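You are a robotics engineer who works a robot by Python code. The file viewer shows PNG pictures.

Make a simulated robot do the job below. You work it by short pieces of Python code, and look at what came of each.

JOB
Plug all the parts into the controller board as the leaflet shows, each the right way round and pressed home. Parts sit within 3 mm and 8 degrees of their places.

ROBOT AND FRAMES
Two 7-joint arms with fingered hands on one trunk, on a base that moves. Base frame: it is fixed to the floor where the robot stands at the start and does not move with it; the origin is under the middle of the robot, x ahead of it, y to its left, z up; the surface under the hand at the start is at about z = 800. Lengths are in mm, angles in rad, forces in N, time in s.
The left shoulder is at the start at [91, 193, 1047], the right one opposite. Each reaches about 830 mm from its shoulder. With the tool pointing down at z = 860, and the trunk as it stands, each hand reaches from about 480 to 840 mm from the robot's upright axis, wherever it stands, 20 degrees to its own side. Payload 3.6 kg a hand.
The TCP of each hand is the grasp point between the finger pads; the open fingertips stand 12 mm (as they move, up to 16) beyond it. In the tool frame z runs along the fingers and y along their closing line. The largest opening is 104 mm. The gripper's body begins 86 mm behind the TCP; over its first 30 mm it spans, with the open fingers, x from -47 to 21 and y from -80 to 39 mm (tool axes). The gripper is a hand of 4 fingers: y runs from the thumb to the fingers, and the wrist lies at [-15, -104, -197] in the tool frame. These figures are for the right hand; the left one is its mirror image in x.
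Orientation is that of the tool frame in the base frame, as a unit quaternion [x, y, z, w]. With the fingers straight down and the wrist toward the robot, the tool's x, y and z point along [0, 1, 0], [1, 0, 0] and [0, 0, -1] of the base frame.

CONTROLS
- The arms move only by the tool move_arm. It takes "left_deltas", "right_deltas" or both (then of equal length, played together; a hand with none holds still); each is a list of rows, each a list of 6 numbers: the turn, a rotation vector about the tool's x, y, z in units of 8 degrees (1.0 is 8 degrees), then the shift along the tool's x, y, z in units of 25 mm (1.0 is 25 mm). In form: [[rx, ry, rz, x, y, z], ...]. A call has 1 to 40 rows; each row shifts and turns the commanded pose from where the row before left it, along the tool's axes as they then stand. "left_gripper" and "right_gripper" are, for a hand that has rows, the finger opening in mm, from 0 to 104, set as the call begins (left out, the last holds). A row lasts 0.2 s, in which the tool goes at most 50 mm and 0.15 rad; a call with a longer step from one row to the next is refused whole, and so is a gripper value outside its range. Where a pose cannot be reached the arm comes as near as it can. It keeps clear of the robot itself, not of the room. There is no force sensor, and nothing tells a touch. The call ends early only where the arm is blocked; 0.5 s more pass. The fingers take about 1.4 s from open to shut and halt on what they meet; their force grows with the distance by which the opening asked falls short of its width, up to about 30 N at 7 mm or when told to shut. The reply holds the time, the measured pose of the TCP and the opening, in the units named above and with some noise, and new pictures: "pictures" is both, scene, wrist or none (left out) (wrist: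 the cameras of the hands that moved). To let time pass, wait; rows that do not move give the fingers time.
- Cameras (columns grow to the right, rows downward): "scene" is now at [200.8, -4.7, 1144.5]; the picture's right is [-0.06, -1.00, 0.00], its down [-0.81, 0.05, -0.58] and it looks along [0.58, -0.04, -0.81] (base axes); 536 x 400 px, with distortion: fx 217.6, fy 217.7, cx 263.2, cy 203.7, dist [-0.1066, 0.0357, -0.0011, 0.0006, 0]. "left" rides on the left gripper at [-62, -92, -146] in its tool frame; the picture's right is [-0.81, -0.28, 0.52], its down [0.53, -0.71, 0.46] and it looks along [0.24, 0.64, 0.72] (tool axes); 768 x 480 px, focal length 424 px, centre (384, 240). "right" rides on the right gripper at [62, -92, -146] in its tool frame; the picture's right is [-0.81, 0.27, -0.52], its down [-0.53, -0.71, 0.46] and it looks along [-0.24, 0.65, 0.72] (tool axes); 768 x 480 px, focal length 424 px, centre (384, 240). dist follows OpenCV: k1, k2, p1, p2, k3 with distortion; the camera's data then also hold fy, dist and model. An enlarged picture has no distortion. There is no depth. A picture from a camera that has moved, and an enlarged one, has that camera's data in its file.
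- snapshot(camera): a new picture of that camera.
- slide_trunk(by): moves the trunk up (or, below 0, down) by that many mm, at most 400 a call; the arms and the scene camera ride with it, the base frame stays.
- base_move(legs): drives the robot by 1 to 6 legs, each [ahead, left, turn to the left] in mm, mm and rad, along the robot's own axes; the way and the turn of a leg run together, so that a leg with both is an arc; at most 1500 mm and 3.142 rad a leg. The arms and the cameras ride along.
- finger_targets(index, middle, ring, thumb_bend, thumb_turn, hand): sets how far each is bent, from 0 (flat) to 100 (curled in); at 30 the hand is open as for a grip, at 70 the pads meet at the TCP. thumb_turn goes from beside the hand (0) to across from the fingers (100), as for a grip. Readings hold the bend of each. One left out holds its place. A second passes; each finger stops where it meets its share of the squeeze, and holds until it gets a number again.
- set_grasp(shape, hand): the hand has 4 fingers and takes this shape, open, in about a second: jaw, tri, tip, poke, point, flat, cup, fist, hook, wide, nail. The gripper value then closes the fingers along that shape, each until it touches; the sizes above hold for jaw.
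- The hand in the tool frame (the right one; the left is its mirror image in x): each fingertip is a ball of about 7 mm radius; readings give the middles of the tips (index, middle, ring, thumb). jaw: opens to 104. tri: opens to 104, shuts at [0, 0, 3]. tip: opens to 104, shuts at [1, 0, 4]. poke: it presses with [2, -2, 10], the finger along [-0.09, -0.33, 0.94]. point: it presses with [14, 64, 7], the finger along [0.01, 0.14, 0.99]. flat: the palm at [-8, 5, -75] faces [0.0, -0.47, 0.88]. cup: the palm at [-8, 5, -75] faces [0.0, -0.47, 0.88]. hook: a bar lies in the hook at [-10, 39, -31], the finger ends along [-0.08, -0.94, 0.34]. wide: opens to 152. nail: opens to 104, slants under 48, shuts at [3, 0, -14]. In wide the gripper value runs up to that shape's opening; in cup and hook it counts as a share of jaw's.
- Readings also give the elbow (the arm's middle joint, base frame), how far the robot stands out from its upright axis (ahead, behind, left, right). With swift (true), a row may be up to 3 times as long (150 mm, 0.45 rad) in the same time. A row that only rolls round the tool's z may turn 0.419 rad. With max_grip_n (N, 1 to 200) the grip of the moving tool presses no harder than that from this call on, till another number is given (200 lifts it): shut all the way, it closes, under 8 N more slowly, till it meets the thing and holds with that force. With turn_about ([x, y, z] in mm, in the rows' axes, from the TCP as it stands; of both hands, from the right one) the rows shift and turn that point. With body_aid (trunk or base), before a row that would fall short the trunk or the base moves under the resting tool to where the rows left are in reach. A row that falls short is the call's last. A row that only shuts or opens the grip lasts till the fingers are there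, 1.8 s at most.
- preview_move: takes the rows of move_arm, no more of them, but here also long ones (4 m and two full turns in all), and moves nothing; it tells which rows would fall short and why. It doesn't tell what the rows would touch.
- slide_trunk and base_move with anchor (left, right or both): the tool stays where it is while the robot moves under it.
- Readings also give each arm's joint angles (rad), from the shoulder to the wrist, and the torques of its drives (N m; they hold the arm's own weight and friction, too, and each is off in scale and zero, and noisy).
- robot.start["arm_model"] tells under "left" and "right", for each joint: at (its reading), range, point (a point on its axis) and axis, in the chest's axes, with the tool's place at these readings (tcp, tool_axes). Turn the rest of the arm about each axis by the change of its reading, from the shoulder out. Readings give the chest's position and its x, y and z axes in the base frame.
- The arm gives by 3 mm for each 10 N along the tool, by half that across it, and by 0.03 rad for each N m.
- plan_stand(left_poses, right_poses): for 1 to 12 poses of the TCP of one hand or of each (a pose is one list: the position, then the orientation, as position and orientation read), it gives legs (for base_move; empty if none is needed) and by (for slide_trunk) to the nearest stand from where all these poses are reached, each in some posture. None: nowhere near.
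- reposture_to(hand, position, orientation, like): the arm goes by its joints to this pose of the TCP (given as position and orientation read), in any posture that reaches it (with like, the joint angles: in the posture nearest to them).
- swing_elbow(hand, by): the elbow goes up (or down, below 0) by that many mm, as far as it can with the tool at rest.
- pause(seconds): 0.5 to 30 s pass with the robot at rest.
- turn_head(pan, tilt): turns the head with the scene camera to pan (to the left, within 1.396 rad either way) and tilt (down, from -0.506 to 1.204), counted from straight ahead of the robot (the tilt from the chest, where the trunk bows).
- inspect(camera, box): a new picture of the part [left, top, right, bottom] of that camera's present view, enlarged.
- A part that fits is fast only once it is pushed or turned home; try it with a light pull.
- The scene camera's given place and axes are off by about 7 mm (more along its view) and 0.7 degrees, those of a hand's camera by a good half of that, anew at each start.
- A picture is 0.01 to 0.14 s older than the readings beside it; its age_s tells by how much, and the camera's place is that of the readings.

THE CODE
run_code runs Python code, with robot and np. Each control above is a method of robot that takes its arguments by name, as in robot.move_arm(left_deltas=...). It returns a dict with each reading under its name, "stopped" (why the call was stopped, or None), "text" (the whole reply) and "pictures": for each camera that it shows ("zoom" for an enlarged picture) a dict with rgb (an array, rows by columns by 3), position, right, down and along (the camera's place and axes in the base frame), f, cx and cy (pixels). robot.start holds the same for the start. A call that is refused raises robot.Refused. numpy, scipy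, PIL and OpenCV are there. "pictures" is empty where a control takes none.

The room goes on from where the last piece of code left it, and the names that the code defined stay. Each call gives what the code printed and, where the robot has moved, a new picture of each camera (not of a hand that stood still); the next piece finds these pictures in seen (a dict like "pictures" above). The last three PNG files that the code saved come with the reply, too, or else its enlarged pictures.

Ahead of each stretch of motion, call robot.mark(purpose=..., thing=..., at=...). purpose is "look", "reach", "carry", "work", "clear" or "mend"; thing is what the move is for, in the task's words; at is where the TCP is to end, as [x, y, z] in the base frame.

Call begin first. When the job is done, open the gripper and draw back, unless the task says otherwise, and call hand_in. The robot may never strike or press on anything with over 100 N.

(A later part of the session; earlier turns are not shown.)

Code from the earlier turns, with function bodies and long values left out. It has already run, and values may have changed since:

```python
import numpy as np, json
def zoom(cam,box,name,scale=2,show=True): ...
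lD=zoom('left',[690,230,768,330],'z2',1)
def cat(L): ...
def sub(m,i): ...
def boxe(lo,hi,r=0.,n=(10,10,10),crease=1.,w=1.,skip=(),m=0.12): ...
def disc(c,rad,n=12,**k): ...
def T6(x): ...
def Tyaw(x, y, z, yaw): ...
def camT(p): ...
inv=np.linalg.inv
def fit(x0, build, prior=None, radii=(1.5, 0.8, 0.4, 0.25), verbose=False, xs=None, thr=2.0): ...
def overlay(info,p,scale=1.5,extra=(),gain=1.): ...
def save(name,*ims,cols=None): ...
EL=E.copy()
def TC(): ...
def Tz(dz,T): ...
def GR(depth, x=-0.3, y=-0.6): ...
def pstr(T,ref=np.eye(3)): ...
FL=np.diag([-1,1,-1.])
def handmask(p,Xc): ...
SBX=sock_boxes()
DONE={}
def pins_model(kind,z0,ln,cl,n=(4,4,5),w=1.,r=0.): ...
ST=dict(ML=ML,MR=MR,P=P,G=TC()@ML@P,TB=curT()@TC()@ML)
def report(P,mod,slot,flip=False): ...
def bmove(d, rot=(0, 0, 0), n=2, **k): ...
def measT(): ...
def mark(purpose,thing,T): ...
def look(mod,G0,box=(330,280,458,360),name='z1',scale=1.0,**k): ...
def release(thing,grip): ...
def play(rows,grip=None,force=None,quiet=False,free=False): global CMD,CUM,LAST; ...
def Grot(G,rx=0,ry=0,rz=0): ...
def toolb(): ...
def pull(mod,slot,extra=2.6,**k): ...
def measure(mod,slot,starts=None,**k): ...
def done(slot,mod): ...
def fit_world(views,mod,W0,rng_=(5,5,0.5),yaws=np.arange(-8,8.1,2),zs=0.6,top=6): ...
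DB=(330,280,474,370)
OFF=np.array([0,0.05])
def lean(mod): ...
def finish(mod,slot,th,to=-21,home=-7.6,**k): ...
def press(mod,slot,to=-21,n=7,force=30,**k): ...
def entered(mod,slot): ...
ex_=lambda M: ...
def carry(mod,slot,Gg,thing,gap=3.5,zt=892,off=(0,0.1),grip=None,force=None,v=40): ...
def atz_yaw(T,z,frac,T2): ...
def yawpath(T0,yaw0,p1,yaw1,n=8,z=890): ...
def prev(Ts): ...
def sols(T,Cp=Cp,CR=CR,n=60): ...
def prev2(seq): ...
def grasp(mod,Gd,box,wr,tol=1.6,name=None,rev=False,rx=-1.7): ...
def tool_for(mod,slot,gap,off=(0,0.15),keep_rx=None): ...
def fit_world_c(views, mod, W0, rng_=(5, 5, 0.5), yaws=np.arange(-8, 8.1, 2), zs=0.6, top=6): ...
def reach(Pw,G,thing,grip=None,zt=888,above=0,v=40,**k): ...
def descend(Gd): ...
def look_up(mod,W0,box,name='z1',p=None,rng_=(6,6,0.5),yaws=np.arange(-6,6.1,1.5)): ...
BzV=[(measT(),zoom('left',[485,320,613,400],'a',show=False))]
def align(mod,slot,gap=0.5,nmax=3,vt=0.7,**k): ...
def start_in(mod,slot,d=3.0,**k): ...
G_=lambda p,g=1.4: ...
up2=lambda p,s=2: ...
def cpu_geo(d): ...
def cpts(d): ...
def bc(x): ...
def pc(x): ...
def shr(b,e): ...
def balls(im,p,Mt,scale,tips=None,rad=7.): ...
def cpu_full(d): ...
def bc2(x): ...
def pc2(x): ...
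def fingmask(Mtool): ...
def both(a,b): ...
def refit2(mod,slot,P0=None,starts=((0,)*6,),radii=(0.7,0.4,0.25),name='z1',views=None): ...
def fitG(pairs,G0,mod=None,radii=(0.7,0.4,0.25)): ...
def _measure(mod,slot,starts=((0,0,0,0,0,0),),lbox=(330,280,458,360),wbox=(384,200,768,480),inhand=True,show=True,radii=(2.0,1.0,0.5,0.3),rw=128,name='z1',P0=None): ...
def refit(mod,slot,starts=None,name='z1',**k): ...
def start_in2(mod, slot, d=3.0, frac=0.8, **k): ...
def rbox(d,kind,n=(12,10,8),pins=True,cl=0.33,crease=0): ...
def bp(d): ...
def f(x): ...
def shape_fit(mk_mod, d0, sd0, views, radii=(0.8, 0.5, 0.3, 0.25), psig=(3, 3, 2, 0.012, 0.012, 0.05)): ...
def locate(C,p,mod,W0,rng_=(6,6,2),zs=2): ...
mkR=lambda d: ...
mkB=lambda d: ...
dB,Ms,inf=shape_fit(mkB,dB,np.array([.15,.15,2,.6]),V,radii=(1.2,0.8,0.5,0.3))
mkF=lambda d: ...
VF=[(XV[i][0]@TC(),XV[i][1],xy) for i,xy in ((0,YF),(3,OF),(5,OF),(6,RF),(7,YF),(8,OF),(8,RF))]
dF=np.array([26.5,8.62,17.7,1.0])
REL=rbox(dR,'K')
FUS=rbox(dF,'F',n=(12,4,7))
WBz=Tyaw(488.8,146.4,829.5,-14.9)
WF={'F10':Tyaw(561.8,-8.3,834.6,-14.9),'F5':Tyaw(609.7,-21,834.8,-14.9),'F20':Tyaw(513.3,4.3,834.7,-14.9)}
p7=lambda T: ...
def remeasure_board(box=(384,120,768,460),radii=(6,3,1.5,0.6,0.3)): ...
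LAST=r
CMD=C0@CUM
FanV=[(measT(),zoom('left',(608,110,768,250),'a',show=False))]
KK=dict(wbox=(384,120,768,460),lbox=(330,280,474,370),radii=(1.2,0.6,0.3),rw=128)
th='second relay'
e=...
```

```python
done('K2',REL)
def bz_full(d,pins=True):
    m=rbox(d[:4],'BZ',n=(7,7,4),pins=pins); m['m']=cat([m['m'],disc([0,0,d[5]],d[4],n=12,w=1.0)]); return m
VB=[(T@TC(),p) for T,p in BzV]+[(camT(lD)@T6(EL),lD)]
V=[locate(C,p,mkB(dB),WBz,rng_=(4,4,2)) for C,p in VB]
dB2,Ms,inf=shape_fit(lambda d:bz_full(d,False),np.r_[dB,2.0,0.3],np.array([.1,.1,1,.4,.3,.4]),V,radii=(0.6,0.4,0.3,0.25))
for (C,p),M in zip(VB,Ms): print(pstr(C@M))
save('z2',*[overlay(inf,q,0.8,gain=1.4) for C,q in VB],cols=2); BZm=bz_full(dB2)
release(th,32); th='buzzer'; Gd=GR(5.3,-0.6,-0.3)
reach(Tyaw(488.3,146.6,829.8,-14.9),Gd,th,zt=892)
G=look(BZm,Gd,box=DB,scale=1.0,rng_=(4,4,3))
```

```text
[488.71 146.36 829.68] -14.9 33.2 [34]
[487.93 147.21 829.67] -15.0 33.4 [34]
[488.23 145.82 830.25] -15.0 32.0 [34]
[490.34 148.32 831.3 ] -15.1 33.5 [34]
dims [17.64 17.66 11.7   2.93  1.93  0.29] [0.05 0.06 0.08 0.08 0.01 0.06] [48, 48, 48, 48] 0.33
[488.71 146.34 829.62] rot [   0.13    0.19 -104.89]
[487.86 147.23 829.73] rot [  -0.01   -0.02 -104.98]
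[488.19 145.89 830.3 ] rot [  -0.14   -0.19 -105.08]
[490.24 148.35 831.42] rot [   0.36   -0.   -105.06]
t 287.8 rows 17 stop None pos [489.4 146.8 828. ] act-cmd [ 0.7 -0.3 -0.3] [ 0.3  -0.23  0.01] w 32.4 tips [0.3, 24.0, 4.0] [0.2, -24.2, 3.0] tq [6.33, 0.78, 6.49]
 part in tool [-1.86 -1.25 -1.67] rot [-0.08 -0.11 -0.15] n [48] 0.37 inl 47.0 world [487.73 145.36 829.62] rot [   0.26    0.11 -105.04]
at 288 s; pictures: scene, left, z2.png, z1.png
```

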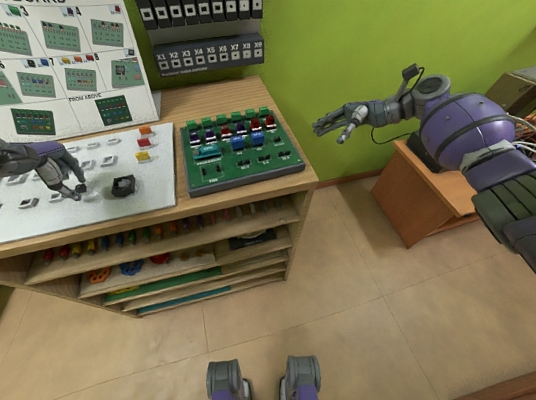

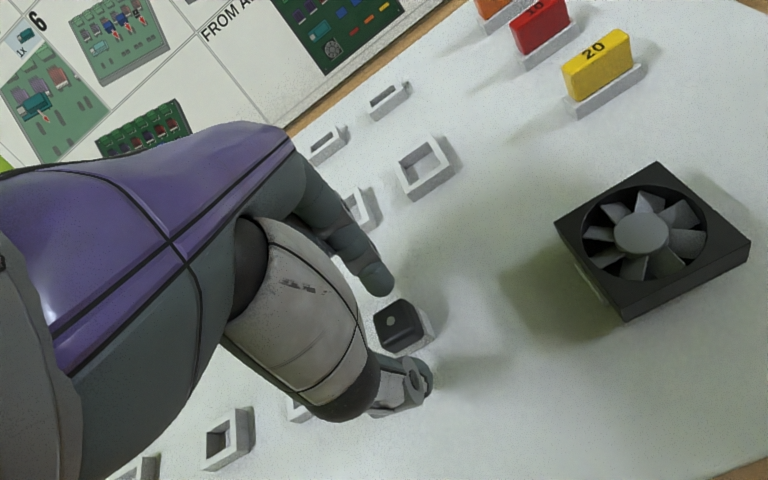

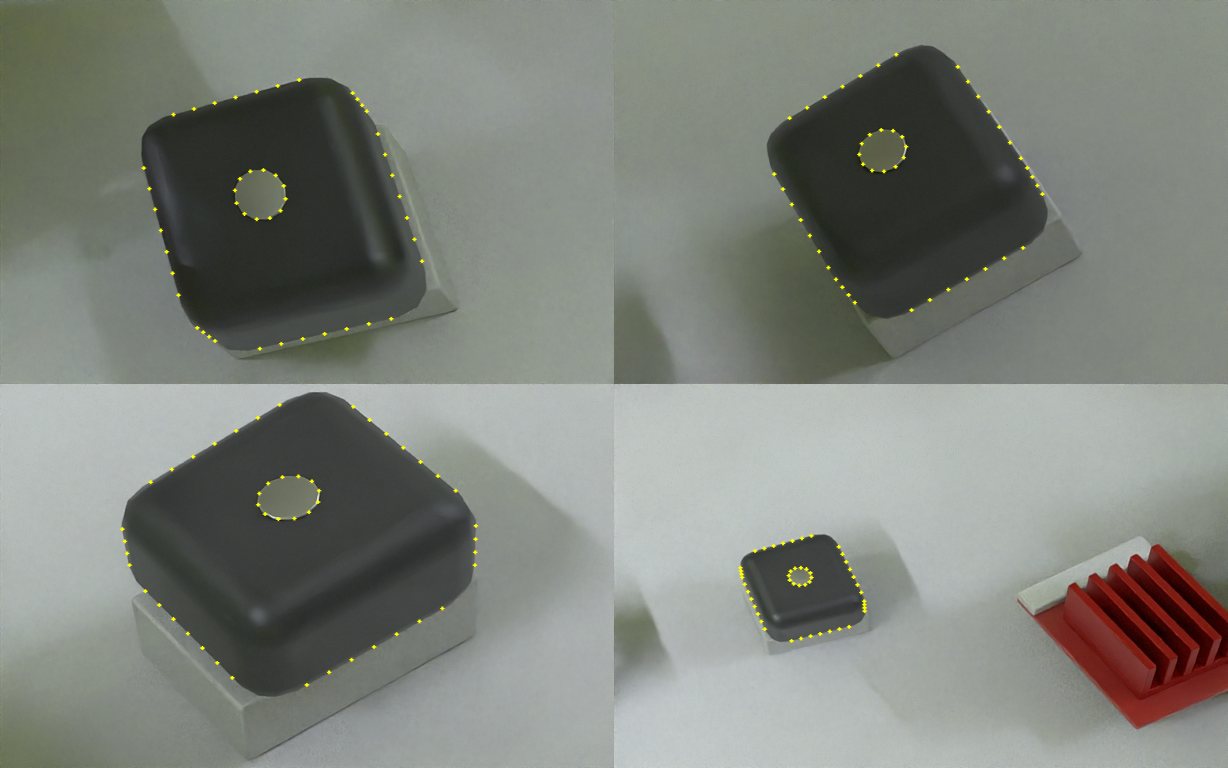

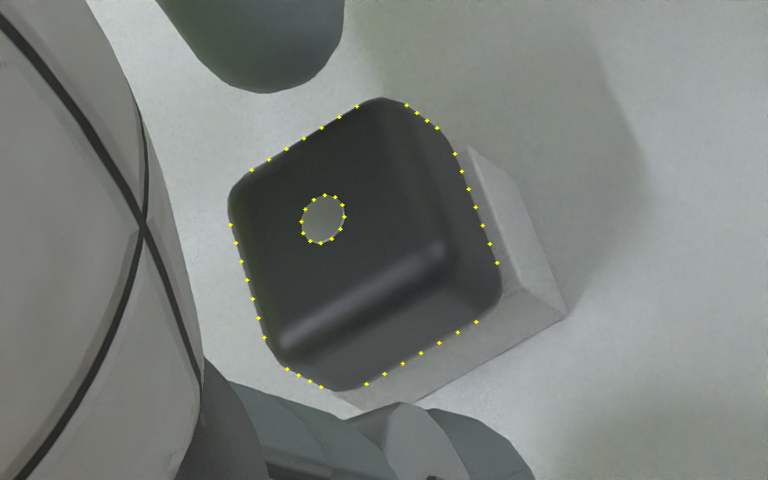

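```python
FanV.append((measT(),zoom('left',(512,160,768,325),'a',show=False))); FuV=[(measT(),zoom('left',(470,0,662,120),'a',show=False))]
Gg=grasp(BZm,Gd,DB,(13,18.5),tol=1.6,name='z2'); print(pstr(Gg,FL))
carry(BZm,'BZ',Gg,th,gap=2.8,grip=0,force=20,zt=886,off=(-0.5,0))
KB=dict(wbox=(200,160,712,480),lbox=(330,280,474,370),radii=(1.2,0.6,0.3),rw=128)
e=_measure(BZm,'BZ','grid',**KB)
```

```text
t 289.3 rows 1 stop None pos [489.3 146.8 828. ] act-cmd [ 0.3 -0.2 -0.2] [ 0.27 -0.16  0.03] w 14.4 tips [0.0, 13.8, 3.9] [-0.3, -15.7, 3.1] tq [6.35, 0.73, 6.57]
 part in tool [-2.04 -1.25 -2.21] rot [-0.54 -0.22 -1.36] n [39] 0.61 inl 33.2 world [487.52 145.17 830.25] rot [  -0.17    0.46 -106.24]
[-2.34 -0.85 -2.01] rot [-1.7   0.   -1.01]
t 293.1 rows 17 stop None pos [ 399.2 -282.8  855.1] act-cmd [-0.1 -0.   0.2] [ 0.11 -0.19  0.03] w 12.7 tips [-0.9, 13.1, 3.7] [-0.8, -13.3, 2.8] tq [16.97, 0.61, 6.26]
 L [165, 47] 0.52 R [88] 0.73 part [24, 44] 0.79 inl [53.9, 53.8, 53.8] | in tool [-1.99 -0.02 -1.08] rot [-1.54 -0.54 -1.78] | tool [ 179.06 -101.89   28.5 ] rot [-1.91  0.05 -1.01]
 pin tips vs slots [[-1.82, 1.5, 1.79], [-1.82, 1.39, 1.85]] rot [ 0.38 -0.47 -0.78]
at 293 s; pictures: scene, left, z2.png, z1.png
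```

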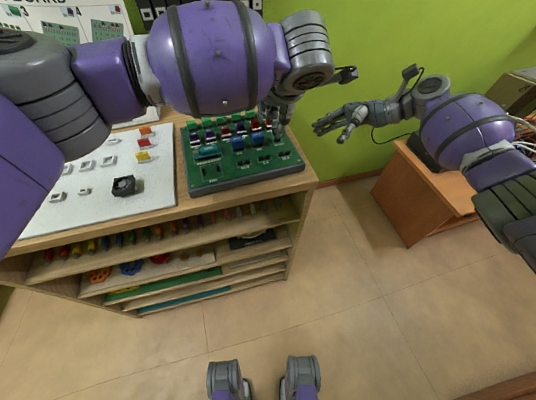

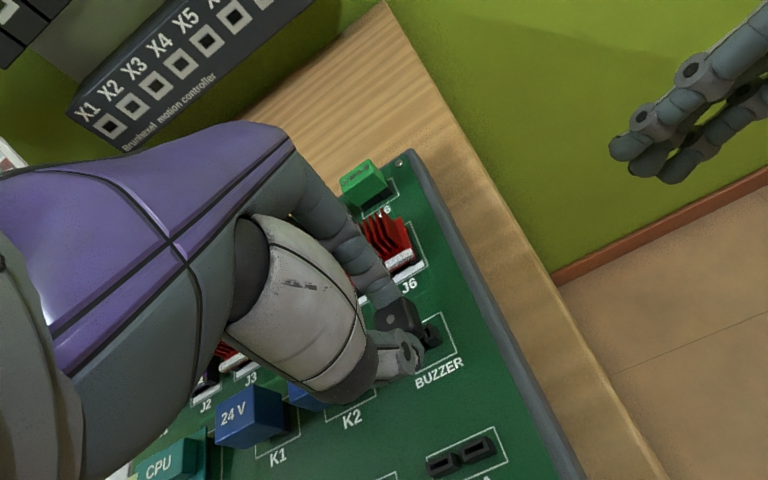

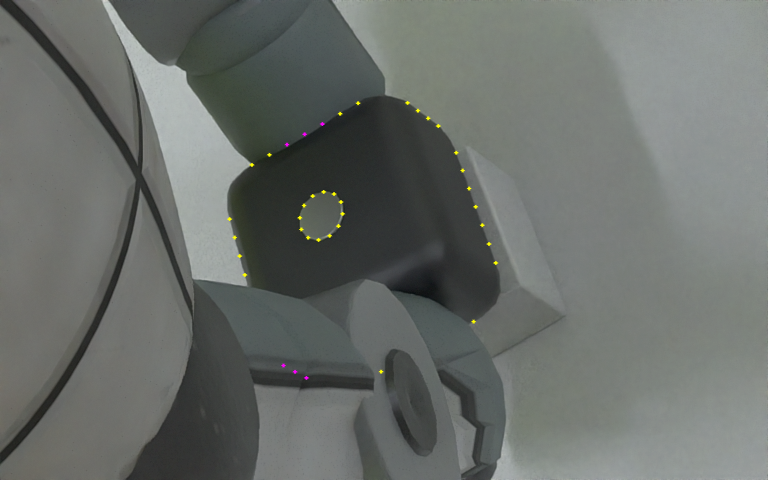

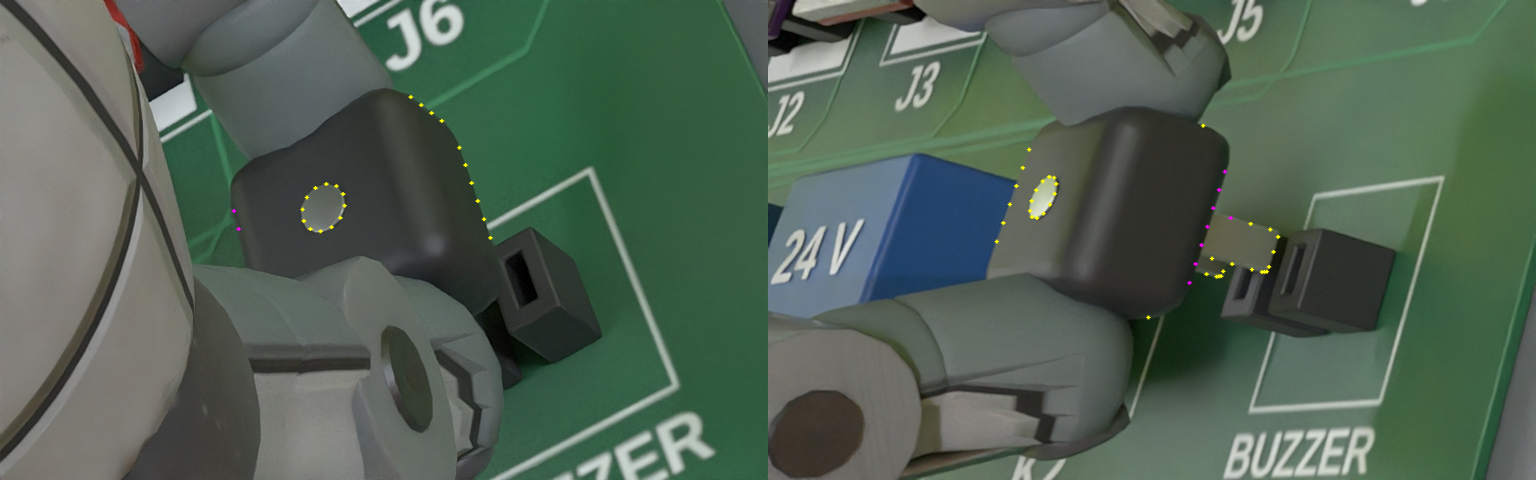

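```python
def bz_full2(d):
    W,L,H,r,dr,dz,pl,cl=d; body=([-W/2,-L/2,-H],[W/2,L/2,0]); pm,pb=pins_model('BZ',-H,pl,cl,n=(2,3,5),w=1.0)
    return dict(m=cat([boxe(*body,r,n=(8,8,5),crease=0,m=0.03),disc([0,0,dz],dr,n=12)]+pm),boxes=pb+[shr(body,0.3*r)],H=H,W=L,pin=pl,solid=[body])
def fingmask(Mtool,rad=9.3):
    ti,tt=np.array(LAST['left_fingertips'][0]),np.array(LAST['left_fingertips'][3])
    S=np.array([t+s*np.array(d) for t,d in ((ti+[0,1.5,0],[0,0.45,-0.89]),(tt-[0,1.5,0],[0,-0.3,-0.95])) for s in np.arange(0,40,3.)]); S=S@Mtool[:3,:3].T+Mtool[:3,3]
    def mk_(p,Xc):
        L=np.linalg.norm(Xc,axis=1); d=Xc/L[:,None]; t=np.minimum(d@S.T,L[:,None]); return np.linalg.norm(S[None]-t[...,None]*d[:,None],axis=2).min(1)>rad
    return mk_
def refine_model(mk_mod,d0,sd0,extra=(),radii=(0.6,0.4,0.3,0.2)):
    n=len(d0); P0=ST['P'].copy(); ob=SBX+[b for n_,bx in DONE.items() for b in bx]
    V=[(ST['lh'],ST['ML'],both(handmask,fingmask(inv(TC())))),(ST['rz'],ST['MR'],fingmask(ST['MR']@toolb()))]
    def b(x):
        mod=mk_mod(x[:n]); P=P0@T6(x[n:n+6])
        return [dict(p=q,m=mod['m'],boxes=mod['boxes'],M=M@P,mask=mk_,occ=[(inv(M),ob)]) for q,M,mk_ in V]+[dict(p=q,m=sub(mod['m'],mod['m']['X'][:,2]>-mod['H']-0.01),boxes=mod['boxes'],M=M@T6(x[n+6+6*i:n+12+6*i])) for i,(q,M) in enumerate(extra)]
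    N=1+len(extra)
    x,sd,inf=fit(np.r_[d0,np.zeros(6*N)],b,lambda x:np.r_[(x[:n]-d0)/sd0,x[n:]/np.r_[[3,3,3,.1,.1,.1],np.tile([2,2,2,.01,.01,.02],N-1)]],radii=radii,xs=np.r_[np.ones(n),np.tile([1,1,1,.02,.02,.02],N)])
    print('dims',x[:n].round(2),sd[:n+3].round(2),np.degrees(sd[n+3:n+6]).round(2),inf['n'],round(inf['rms'],2))
    return x[:n],P0@T6(x[n:n+6]),inf
dB3,P,inf=refine_model(bz_full2,np.r_[dB2,8.0,0.33],np.array([.1,.1,.5,.4,.1,.3,.3,.1]),extra=[(p,M) for (C,p),M in zip(VB[:3],Ms[:3])])
BZm=bz_full2(dB3); report(P,BZm,'BZ')
save('z1',overlay(inf,ST['lh'],1.3,gain=1.7),overlay(inf,ST['rz'],1.3,gain=1.7))
```

```text
dims [17.73 17.74 11.76  2.84  1.94  0.33  7.97  0.29] [0.03 0.05 0.05 0.07 0.01 0.04 0.05 0.02 0.03 0.02 0.03] [0.1 0.2 0.2] [29, 51, 54, 54, 54] 0.38
 pin tips vs slots [[-1.94, 1.55, 1.72], [-1.94, 1.46, 1.77]] rot [ 0.53 -0.35 -0.63]
at 293 s; pictures: z1.png
```

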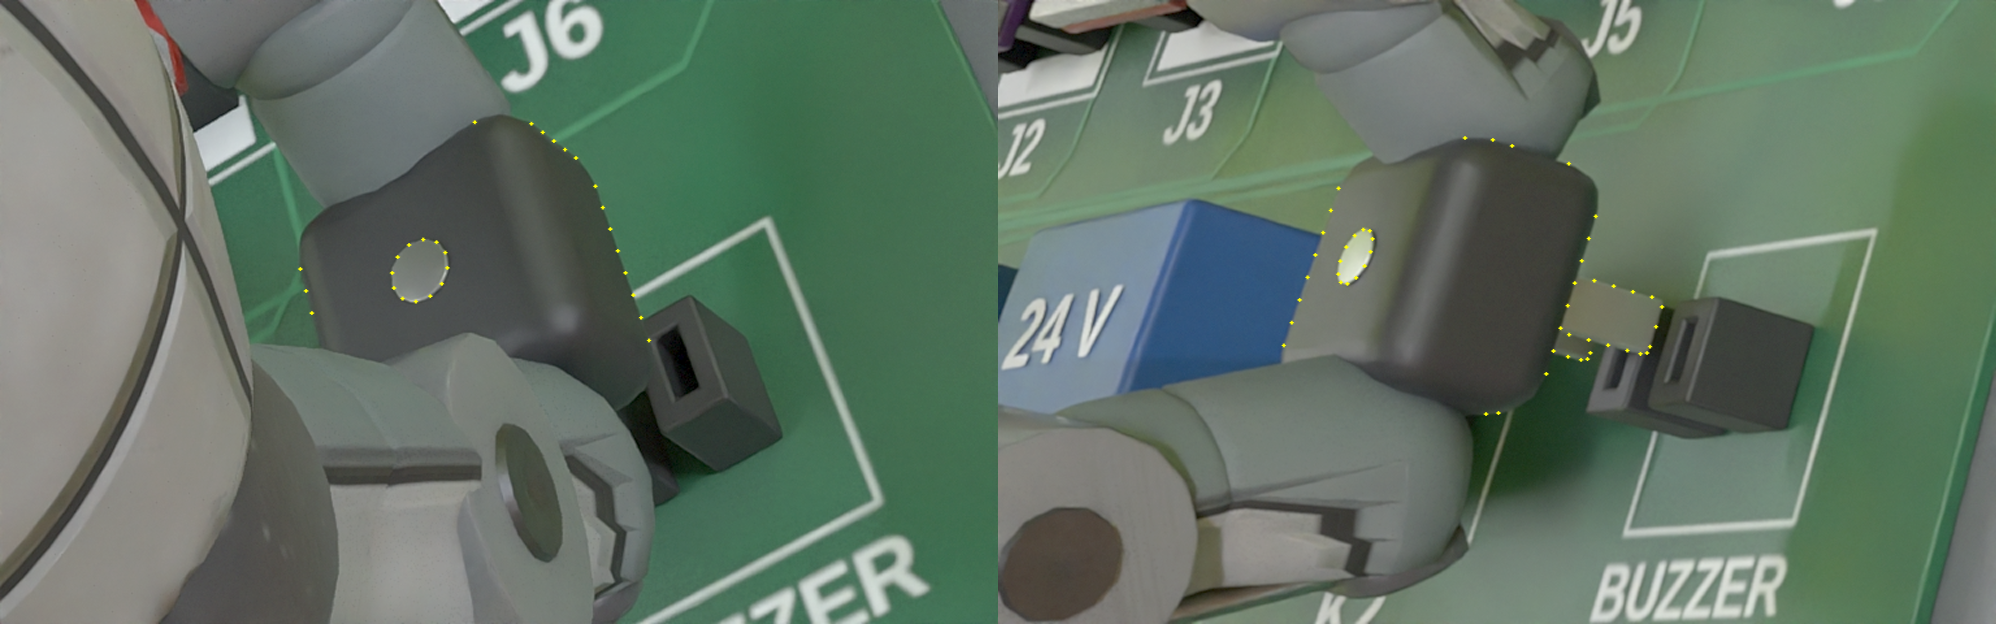

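```python
ST['P']=P; ST['G']=TC()@ST['ML']@P; ST['e']=report(P,BZm,'BZ')
ok=align(BZm,'BZ',gap=0.7,vt=0.5,**KB) and finish(BZm,'BZ',th,**KB); print(ok)
```

```text
pin tips vs slots [[-1.94, 1.55, 1.72], [-1.94, 1.46, 1.77]] rot [ 0.53 -0.35 -0.63]
t 294.0 rows 2 stop None pos [ 398.8 -284.   853.9] act-cmd [ 0.9  0.3 -0.6] [ 0.02 -0.16 -0.06] w 12.7 tips [-0.9, 13.1, 3.7] [-0.8, -13.3, 2.8] tq [16.76, -0.31, 6.11]
 L [148, 34] 0.53 R [80] 0.73 part [29, 54] 0.48 inl [72.9, 72.8, 72.7] | in tool [-1.9   0.03 -0.93] rot [-1.41 -1.77 -1.46] | tool [ 180.45 -102.54   27.76] rot [-1.39  0.14 -1.54]
 pin tips vs slots [[-0.12, 0.74, 0.8], [-0.13, 0.75, 1.02]] rot [ 0.   -1.63  0.06]
t 294.8 rows 2 stop None pos [ 397.8 -285.4  856.3] act-cmd [ 0.5 -0.6  2. ] [-0.04  0.08 -0.03] w 12.6 tips [-0.9, 13.1, 3.7] [-1.4, -13.7, 3.0] tq [17.02, -0.49, 6.15]
 L [145, 21] 0.52 R [71] 0.79 part [29, 55] 0.47 inl [74.9, 74.8, 74.2] | in tool [-2.74  0.07 -0.87] rot [-1.06 -1.03  2.8 ] | tool [ 182.22 -103.28   28.02] rot [-1.18  1.88 -1.46]
 pin tips vs slots [[1.69, -0.17, 1.07], [1.66, 0.42, 0.96]] rot [0.18 0.8  4.27]
part moved in the pinch
False
at 295 s; pictures: scene, z1.png
```

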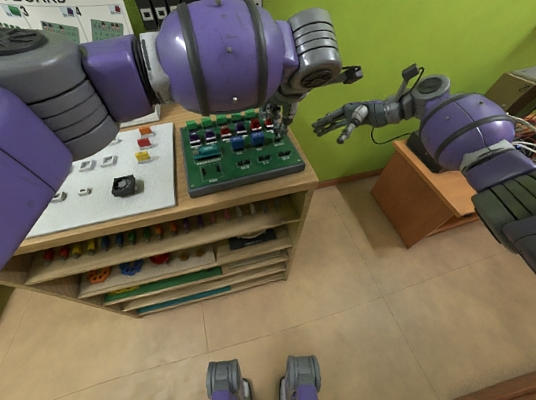

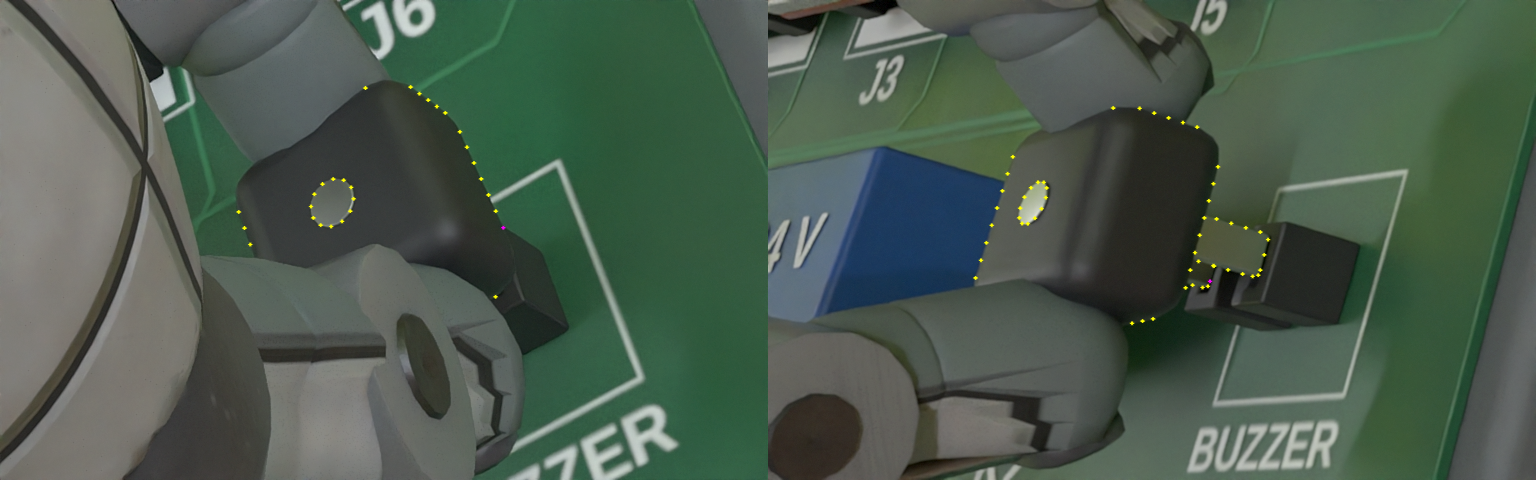

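```python
ok=align(BZm,'BZ',gap=0.6,vt=0.55,nmax=2,**KB); print(ok)
```

```text
t 295.8 rows 3 stop None pos [ 398.3 -283.   854.5] act-cmd [0.5 0.3 0.2] [ 0.27  0.05 -0.1 ] w 12.7 tips [-0.9, 13.1, 3.7] [-1.4, -13.7, 3.0] tq [16.6, 0.42, 6.67]
 L [159, 35] 0.5 R [83] 0.85 part [29, 52] 0.46 inl [72.5, 72.5, 72.5] | in tool [-2.58  0.09 -0.86] rot [-1.12 -0.94  1.95] | tool [ 180.24 -102.68   28.16] rot [-1.08  1.24  2.73]
 pin tips vs slots [[-0.3, 0.53, 1.2], [-0.3, 0.43, 1.16]] rot [-0.04  0.31 -0.77]
True
at 296 s; pictures: scene, left, z1.png
```

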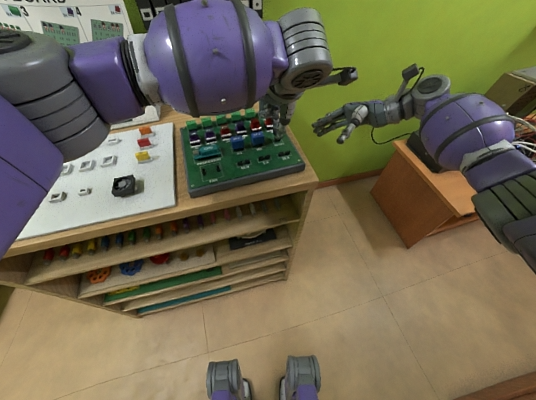

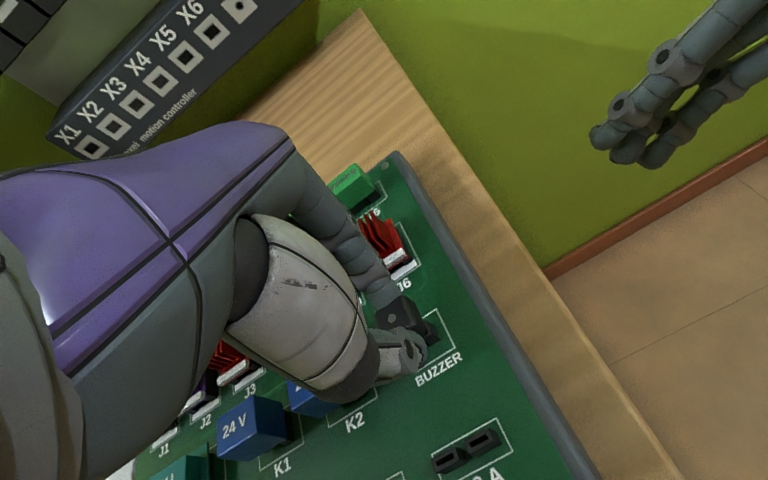

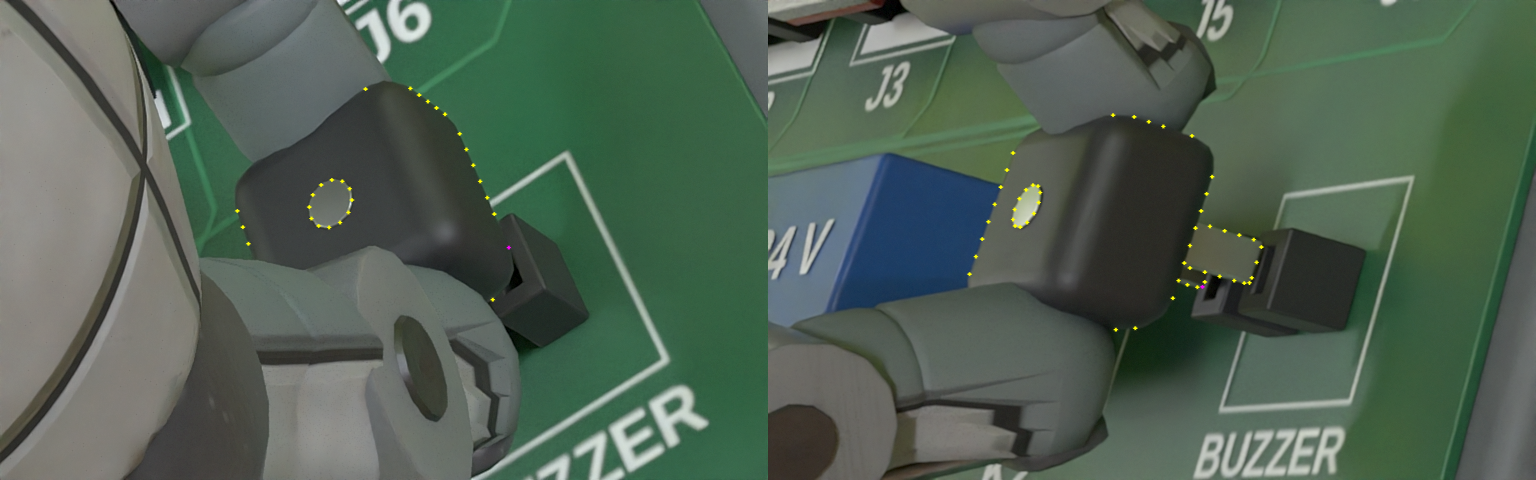

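```python
def start_in(mod,slot,d=3.0,**k):
    e=ST['e']; gp=e[:,2].mean(); ST['z0']=toolb()[2,3]-gp; ST['cz']=-d
    c=(OFF-e[:,:2].mean(0))*[0.7,0.8]+[0,-0.3]; c[0]-=0.6*lean(mod); ST['uv0']=toolb()[:2,3]+c; Rb=toolb()[:3,:3]; dz=-gp-d
    play([np.r_[0,0,0,Rb.T@np.r_[c*a,dz*b]/25].tolist() for a,b in ((1,0.15),(0,0.4),(0,0.45))]); return measure(mod,slot,**k)
mark('work',th+' into BUZZER',Tz(-9,CMD)); e=start_in(BZm,'BZ',**KB); print(entered(BZm,'BZ'))
```

```text
t 296.8 rows 3 stop None pos [ 397.8 -284.1  852.6] act-cmd [ 0.6 -0.8  2.4] [ 0.06  0.01 -0.2 ] w 12.8 tips [-0.9, 13.1, 3.7] [-1.4, -13.7, 3.0] tq [15.21, -0.41, 5.55]
 L [145, 22] 0.51 R [68] 0.72 part [30, 43] 0.46 inl [63.7, 63.7, 63.7] | in tool [-2.6   0.08 -1.21] rot [-1.27 -0.81  2.09] | tool [ 180.41 -103.32   25.45] rot [-1.12  1.13  2.87]
 pin tips vs slots [[-0.12, -0.16, -1.15], [-0.12, -0.27, -1.2]] rot [-0.15  0.34 -0.77]
True
at 297 s; pictures: scene, z1.png
```

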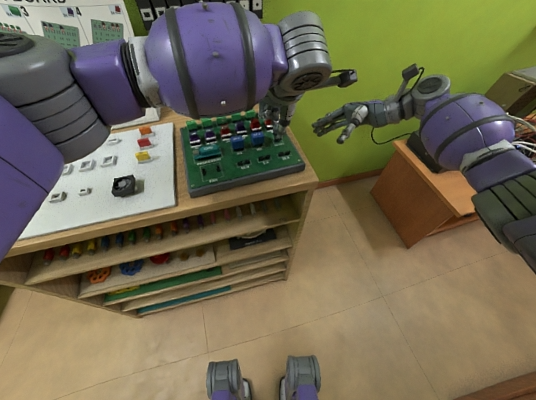

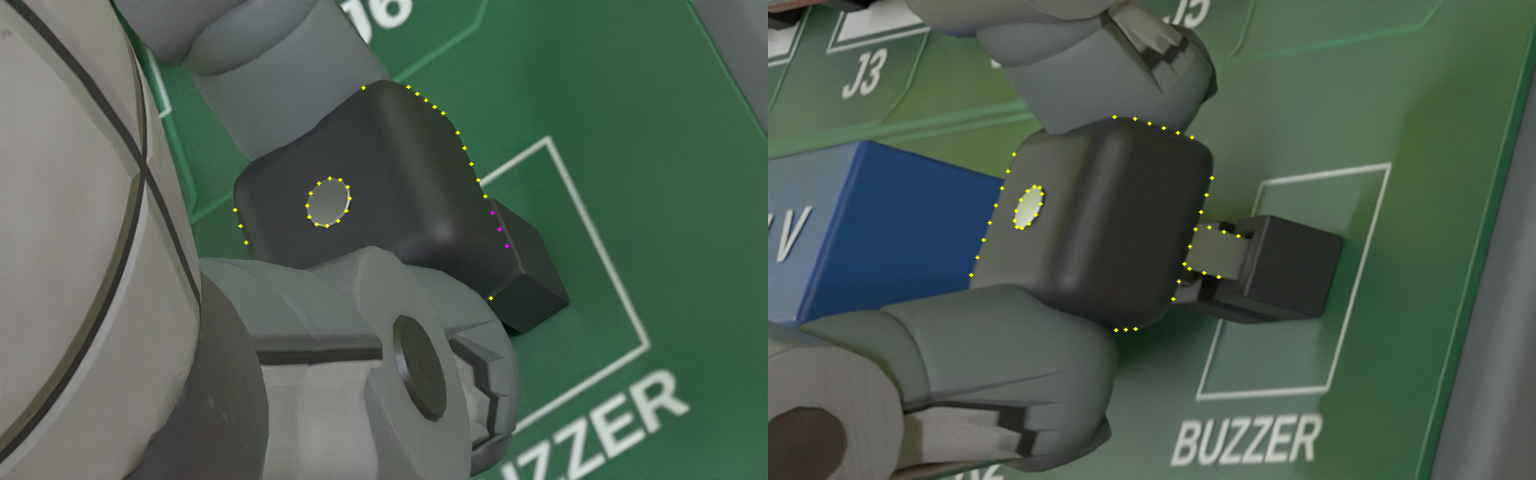

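```python
e=press(BZm,'BZ',to=-21,**KB)
if e[:,2].max()<-7.5: e=pull(BZm,'BZ',**KB)
```

```text
t 298.3 rows 7 stop None pos [ 397.6 -283.6  843.7] act-cmd [ 0.3 -0.4 11.5] [-0.46 -0.29 -0.14] w 12.4 tips [-0.9, 12.7, 3.1] [-1.4, -12.5, 1.9] tq [5.17, 0.39, -0.35]
 L [133, 12] 0.63 R [34] 0.37 part [27, 35] 0.49 inl [51.1, 50.3, 50.2] | in tool [-2.05  0.38 -2.86] rot [-1.74 -0.66  0.36] | tool [ 180.85 -103.11   17.1 ] rot [-1.59  0.75  2.91]
 pin tips vs slots [[-0.12, 0.43, -7.84], [-0.13, 0.08, -7.86]] rot [-0.17  0.13 -2.55]
 deflection 11.1
t 299.2 rows 3 stop None pos [ 398.4 -284.3  845.4] act-cmd [ 1.  -0.9 -0.5] [ 0.12  0.04 -0.2 ] w 12.4 tips [-1.8, 13.2, 4.2] [-1.4, -12.5, 1.9] tq [16.89, 0.75, 6.15]
 L [138, 14] 0.49 R [33] 0.35 part [26, 31] 0.55 inl [45.7, 45.6, 45.6] | in tool [-2.28  0.22 -1.51] rot [-1.62 -1.4   0.43] | tool [ 180.56 -102.95   18.58] rot [-1.12  1.14  2.93]
 pin tips vs slots [[-0.07, 0.33, -7.75], [-0.08, -0.01, -7.72]] rot [-0.54 -0.22 -2.5 ]
 pull: deflection -1.1 part rose 0.12
at 299 s; pictures: scene, left, z1.png
```

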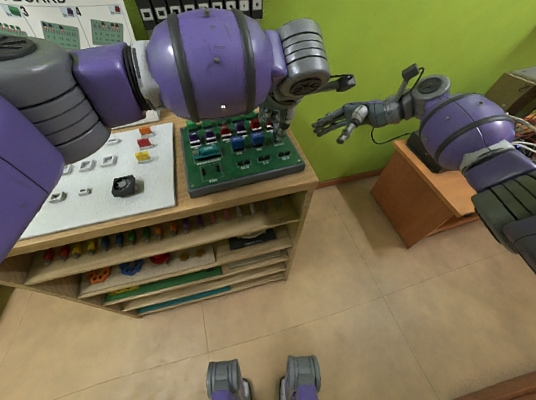

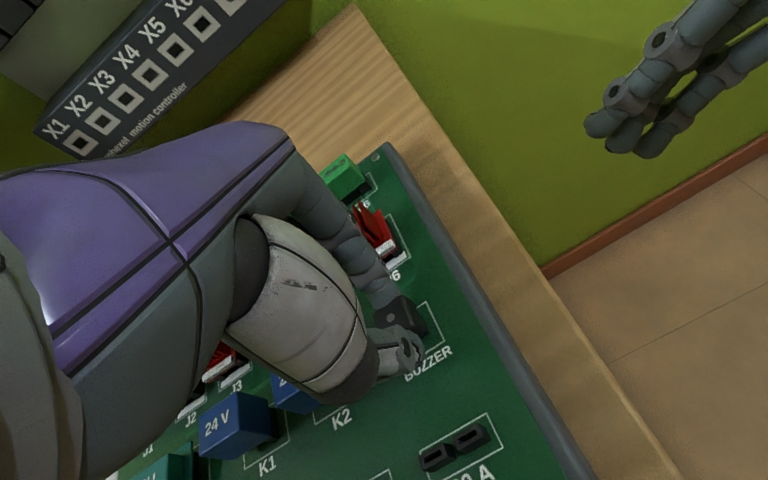

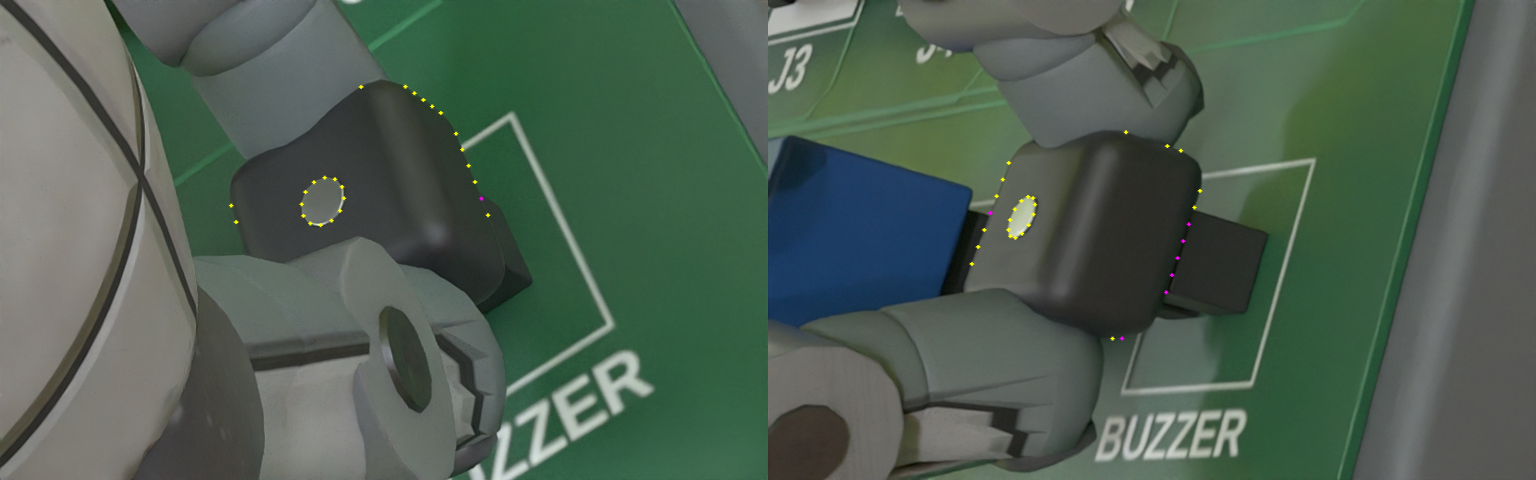

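```python
done('BZ',BZm)
for k_ in ('F10','F20'): fit_world(FuV,mkF(dF),WF[k_],rng_=(4,4,1),yaws=np.array([-1.5,0,1.5]),zs=1)
release(th,30); th='red 10 A fuse'; Gd=GR(4.8,-0.6,-0.3)
WF={'F10':Tyaw(561.5,-8.4,834.6,-14.9),'F5':Tyaw(609.5,-21.1,834.8,-14.9),'F20':Tyaw(513.1,4.3,834.7,-14.9)}
reach(WF['F10'],Gd,th,grip=23,zt=890)
G=look(mkF(dF),Gd,box=DB,scale=1.0,rng_=(4,4,3))
```

```text
[560.21  -7.02 834.1 ] -15.0 32.6 [36]
[512.58   5.75 834.1 ] -14.8 41.4 [46]
t 304.2 rows 15 stop None pos [562.6  -9.3 834.3] act-cmd [ 0.7 -1.4  0.7] [-0.16  0.15 -0.28] w 23.1 tips [-0.7, 18.1, 4.1] [-1.1, -19.0, 3.3] tq [13.88, 0.81, 7.1]
 part in tool [-0.3  -2.26 -1.64] rot [0.1  0.42 0.28] n [33] 0.39 inl 28.3 world [560.38  -9.01 835.95] rot [   0.2     0.16 -104.9 ]
at 304 s; pictures: scene, left, z1.png
```

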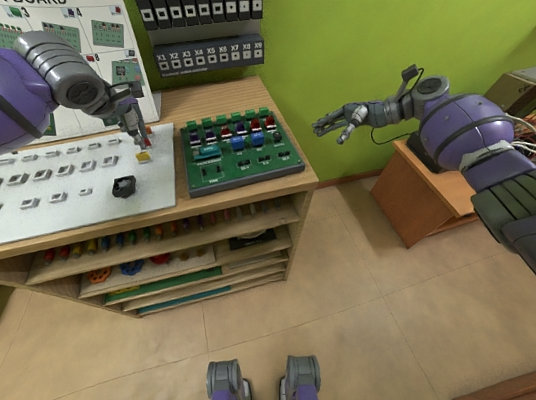

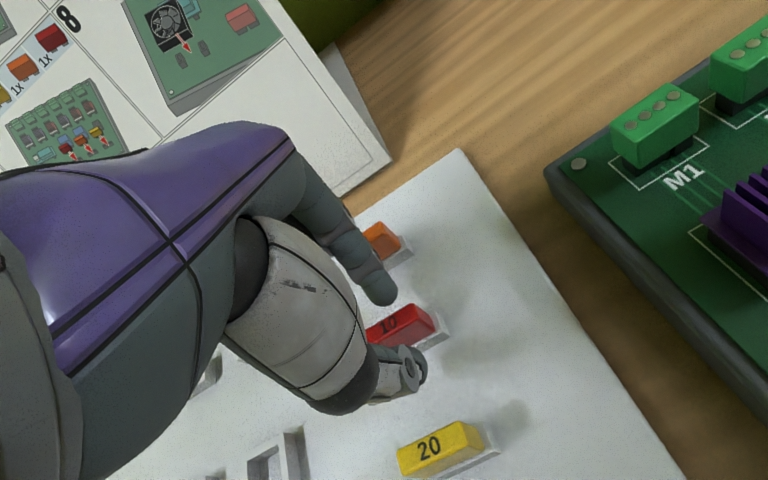

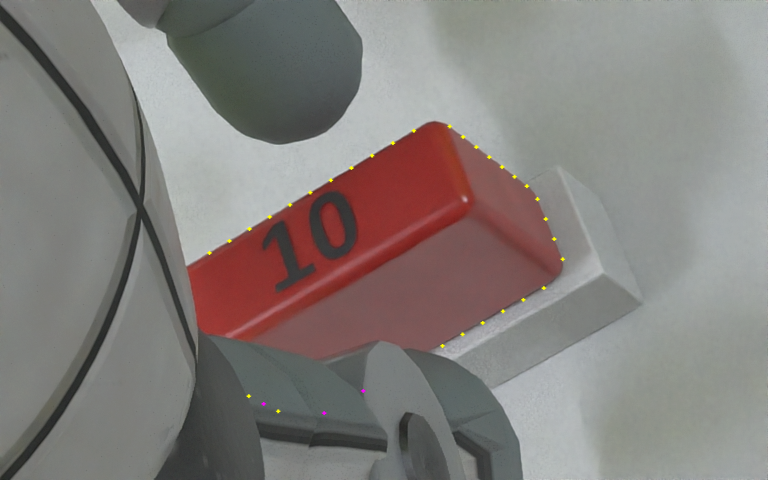

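```python
ST['G'][:3,3]=[0.1,-1.5,-0.5]
Gg=grasp(mkF(dF),Gd,DB,(4.5,10),tol=1.6,name='z2'); print(pstr(Gg,FL))
```

```text
t 305.5 rows 1 stop None pos [562.8  -9.2 834.4] act-cmd [ 0.7 -0.9  0.7] [-0.14  0.11 -0.23] w 6.9 tips [-1.0, 9.6, 3.7] [0.0, -10.1, 2.4] tq [13.97, 0.65, 7.04]
 part in tool [-0.34 -0.05 -1.42] rot [-3.01  0.14 -0.68] n [26] 0.57 inl 24.3 world [562.69  -9.53 835.86] rot [  -2.22    2.8  -105.85]
[-0.64  0.35 -1.22] rot [-1.7   0.   -0.61]
at 305 s; pictures: scene, left, z2.png
```

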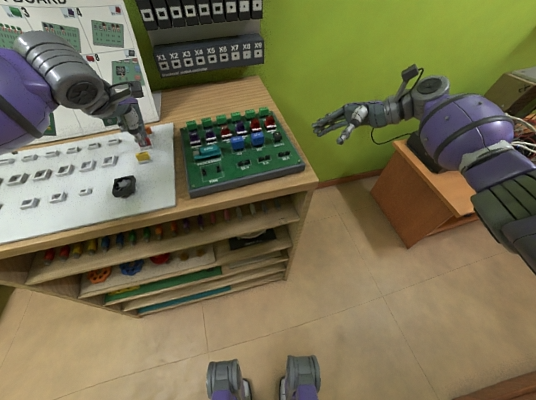

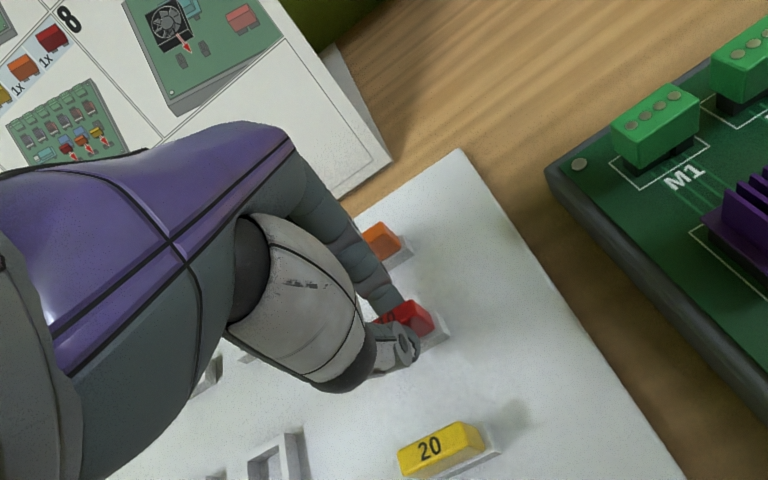

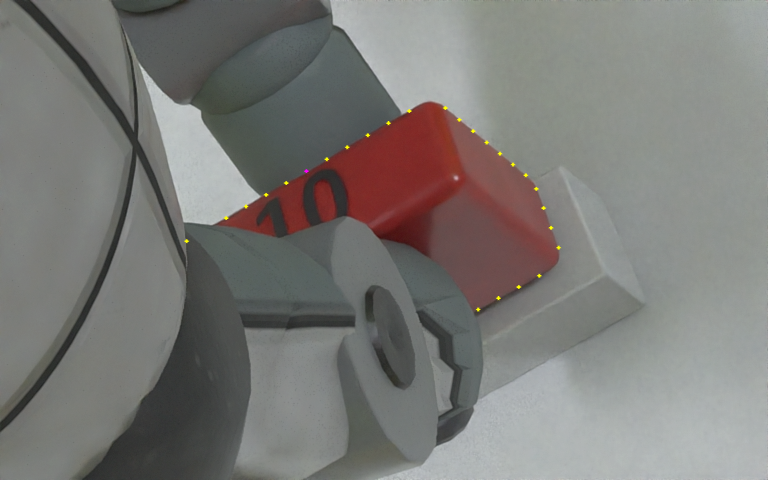

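```python
Gg=Grot(GR(4.9,-0.6,0.5),-4.0,0,-0.5)
carry(FUS,'F10',Gg,th,gap=3.5,grip=0,force=20,zt=893,off=(0,0))
KF=dict(wbox=(384,60,768,400),lbox=(330,280,474,370),radii=(1.2,0.6,0.3),rw=128)
e=_measure(FUS,'F10','grid',**KF)
```

```text
t 308.4 rows 13 stop None pos [ 368.6 -182.9  862.9] act-cmd [ 0.  -0.3  0.4] [ 0.12  0.2  -0.05] w 4.5 tips [-1.6, 8.9, 4.0] [-2.1, -8.9, 3.4] tq [14.74, -0.47, 6.47]
 L [340, 43] 0.5 R [186] 0.84 part [25, 34] 0.65 inl [42.7, 42.4, 39.3] | in tool [-1.46  0.35 -1.23] rot [-3.63 -0.25  2.9 ] | tool [  88.87 -153.07   36.2 ] rot [-3.8   0.02 -0.35]
 pin tips vs slots [[0.8, 0.67, 3.64], [0.78, 1.51, 3.73]] rot [ 0.17 -0.34  3.24]
at 308 s; pictures: scene, left, z1.png
```

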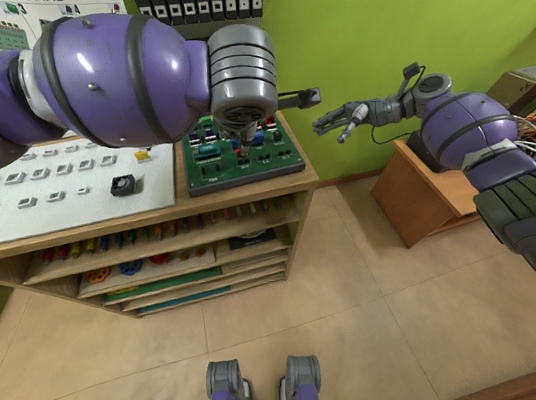

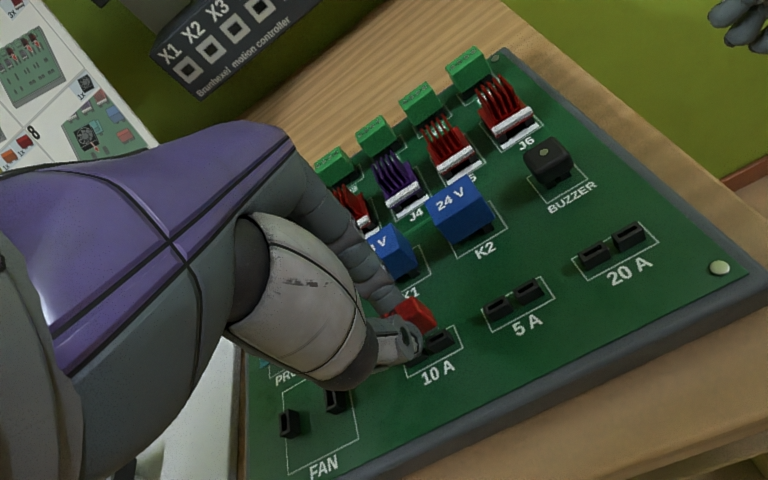

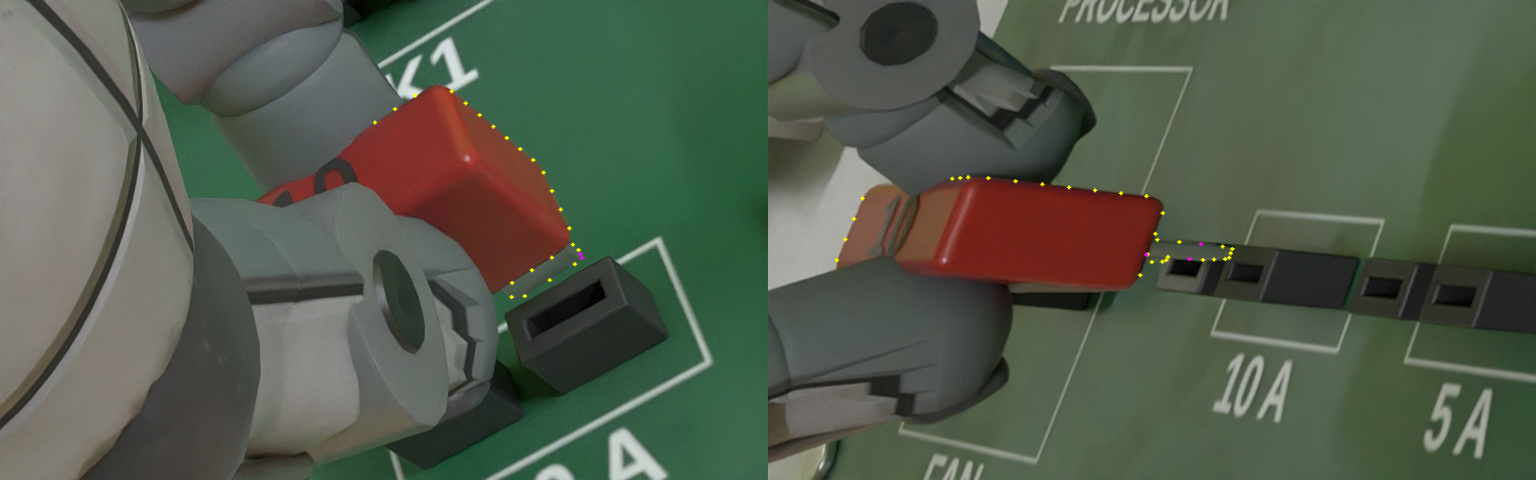

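```python
def fus_full(d):
    W,L,H,r,pl,cl=d; body=([-W/2,-L/2,-H],[W/2,L/2,0]); pm,pb=pins_model('F',-H,pl,cl,n=(4,1,5),w=1.0)
    return dict(m=cat([boxe(*body,r,n=(14,5,9),crease=0,m=0.06)]+pm),boxes=pb+[shr(body,0.3*r)],H=H,W=L,pin=pl,solid=[body])
exF=[]
for C,q,xy in VF[1:5]:
    W,i_=fit_world_c([(C,q)],mkF(dF),Tyaw(*xy,834.7,-14.9),rng_=(5,5,1),yaws=np.array([0.]),zs=2); exF.append((q,inv(C)@W))
dF3,P,inf=refine_model(fus_full,np.r_[dF,8.0,0.3],np.array([.1,.1,.3,.3,.2,.06]),extra=exF)
FUS=fus_full(dF3); ST['P']=P; ST['G']=TC()@ST['ML']@P; ST['e']=report(P,FUS,'F10')
save('z2',overlay(inf,ST['lh'],1.3,gain=1.7),overlay(inf,ST['rz'],1.3,gain=1.7))
```

```text
[609.89 -20.52 835.18] -14.9 44.0 [46]
[610.06 -20.93 835.03] -14.9 44.0 [46]
[562.41  -8.   834.83] -15.1 43.6 [46]
[513.19   4.27 834.81] -15.1 43.4 [46]
dims [26.4   8.65 17.55  1.02  7.9   0.3 ] [0.06 0.06 0.06 0.1  0.08 0.02 0.06 0.07 0.04] [0.1  0.13 0.34] [27, 34, 56, 56, 56, 56] 0.42
 pin tips vs slots [[0.79, 0.6, 3.89], [0.76, 1.47, 3.88]] rot [0.08 0.01 3.35]
at 308 s; pictures: z2.png
```

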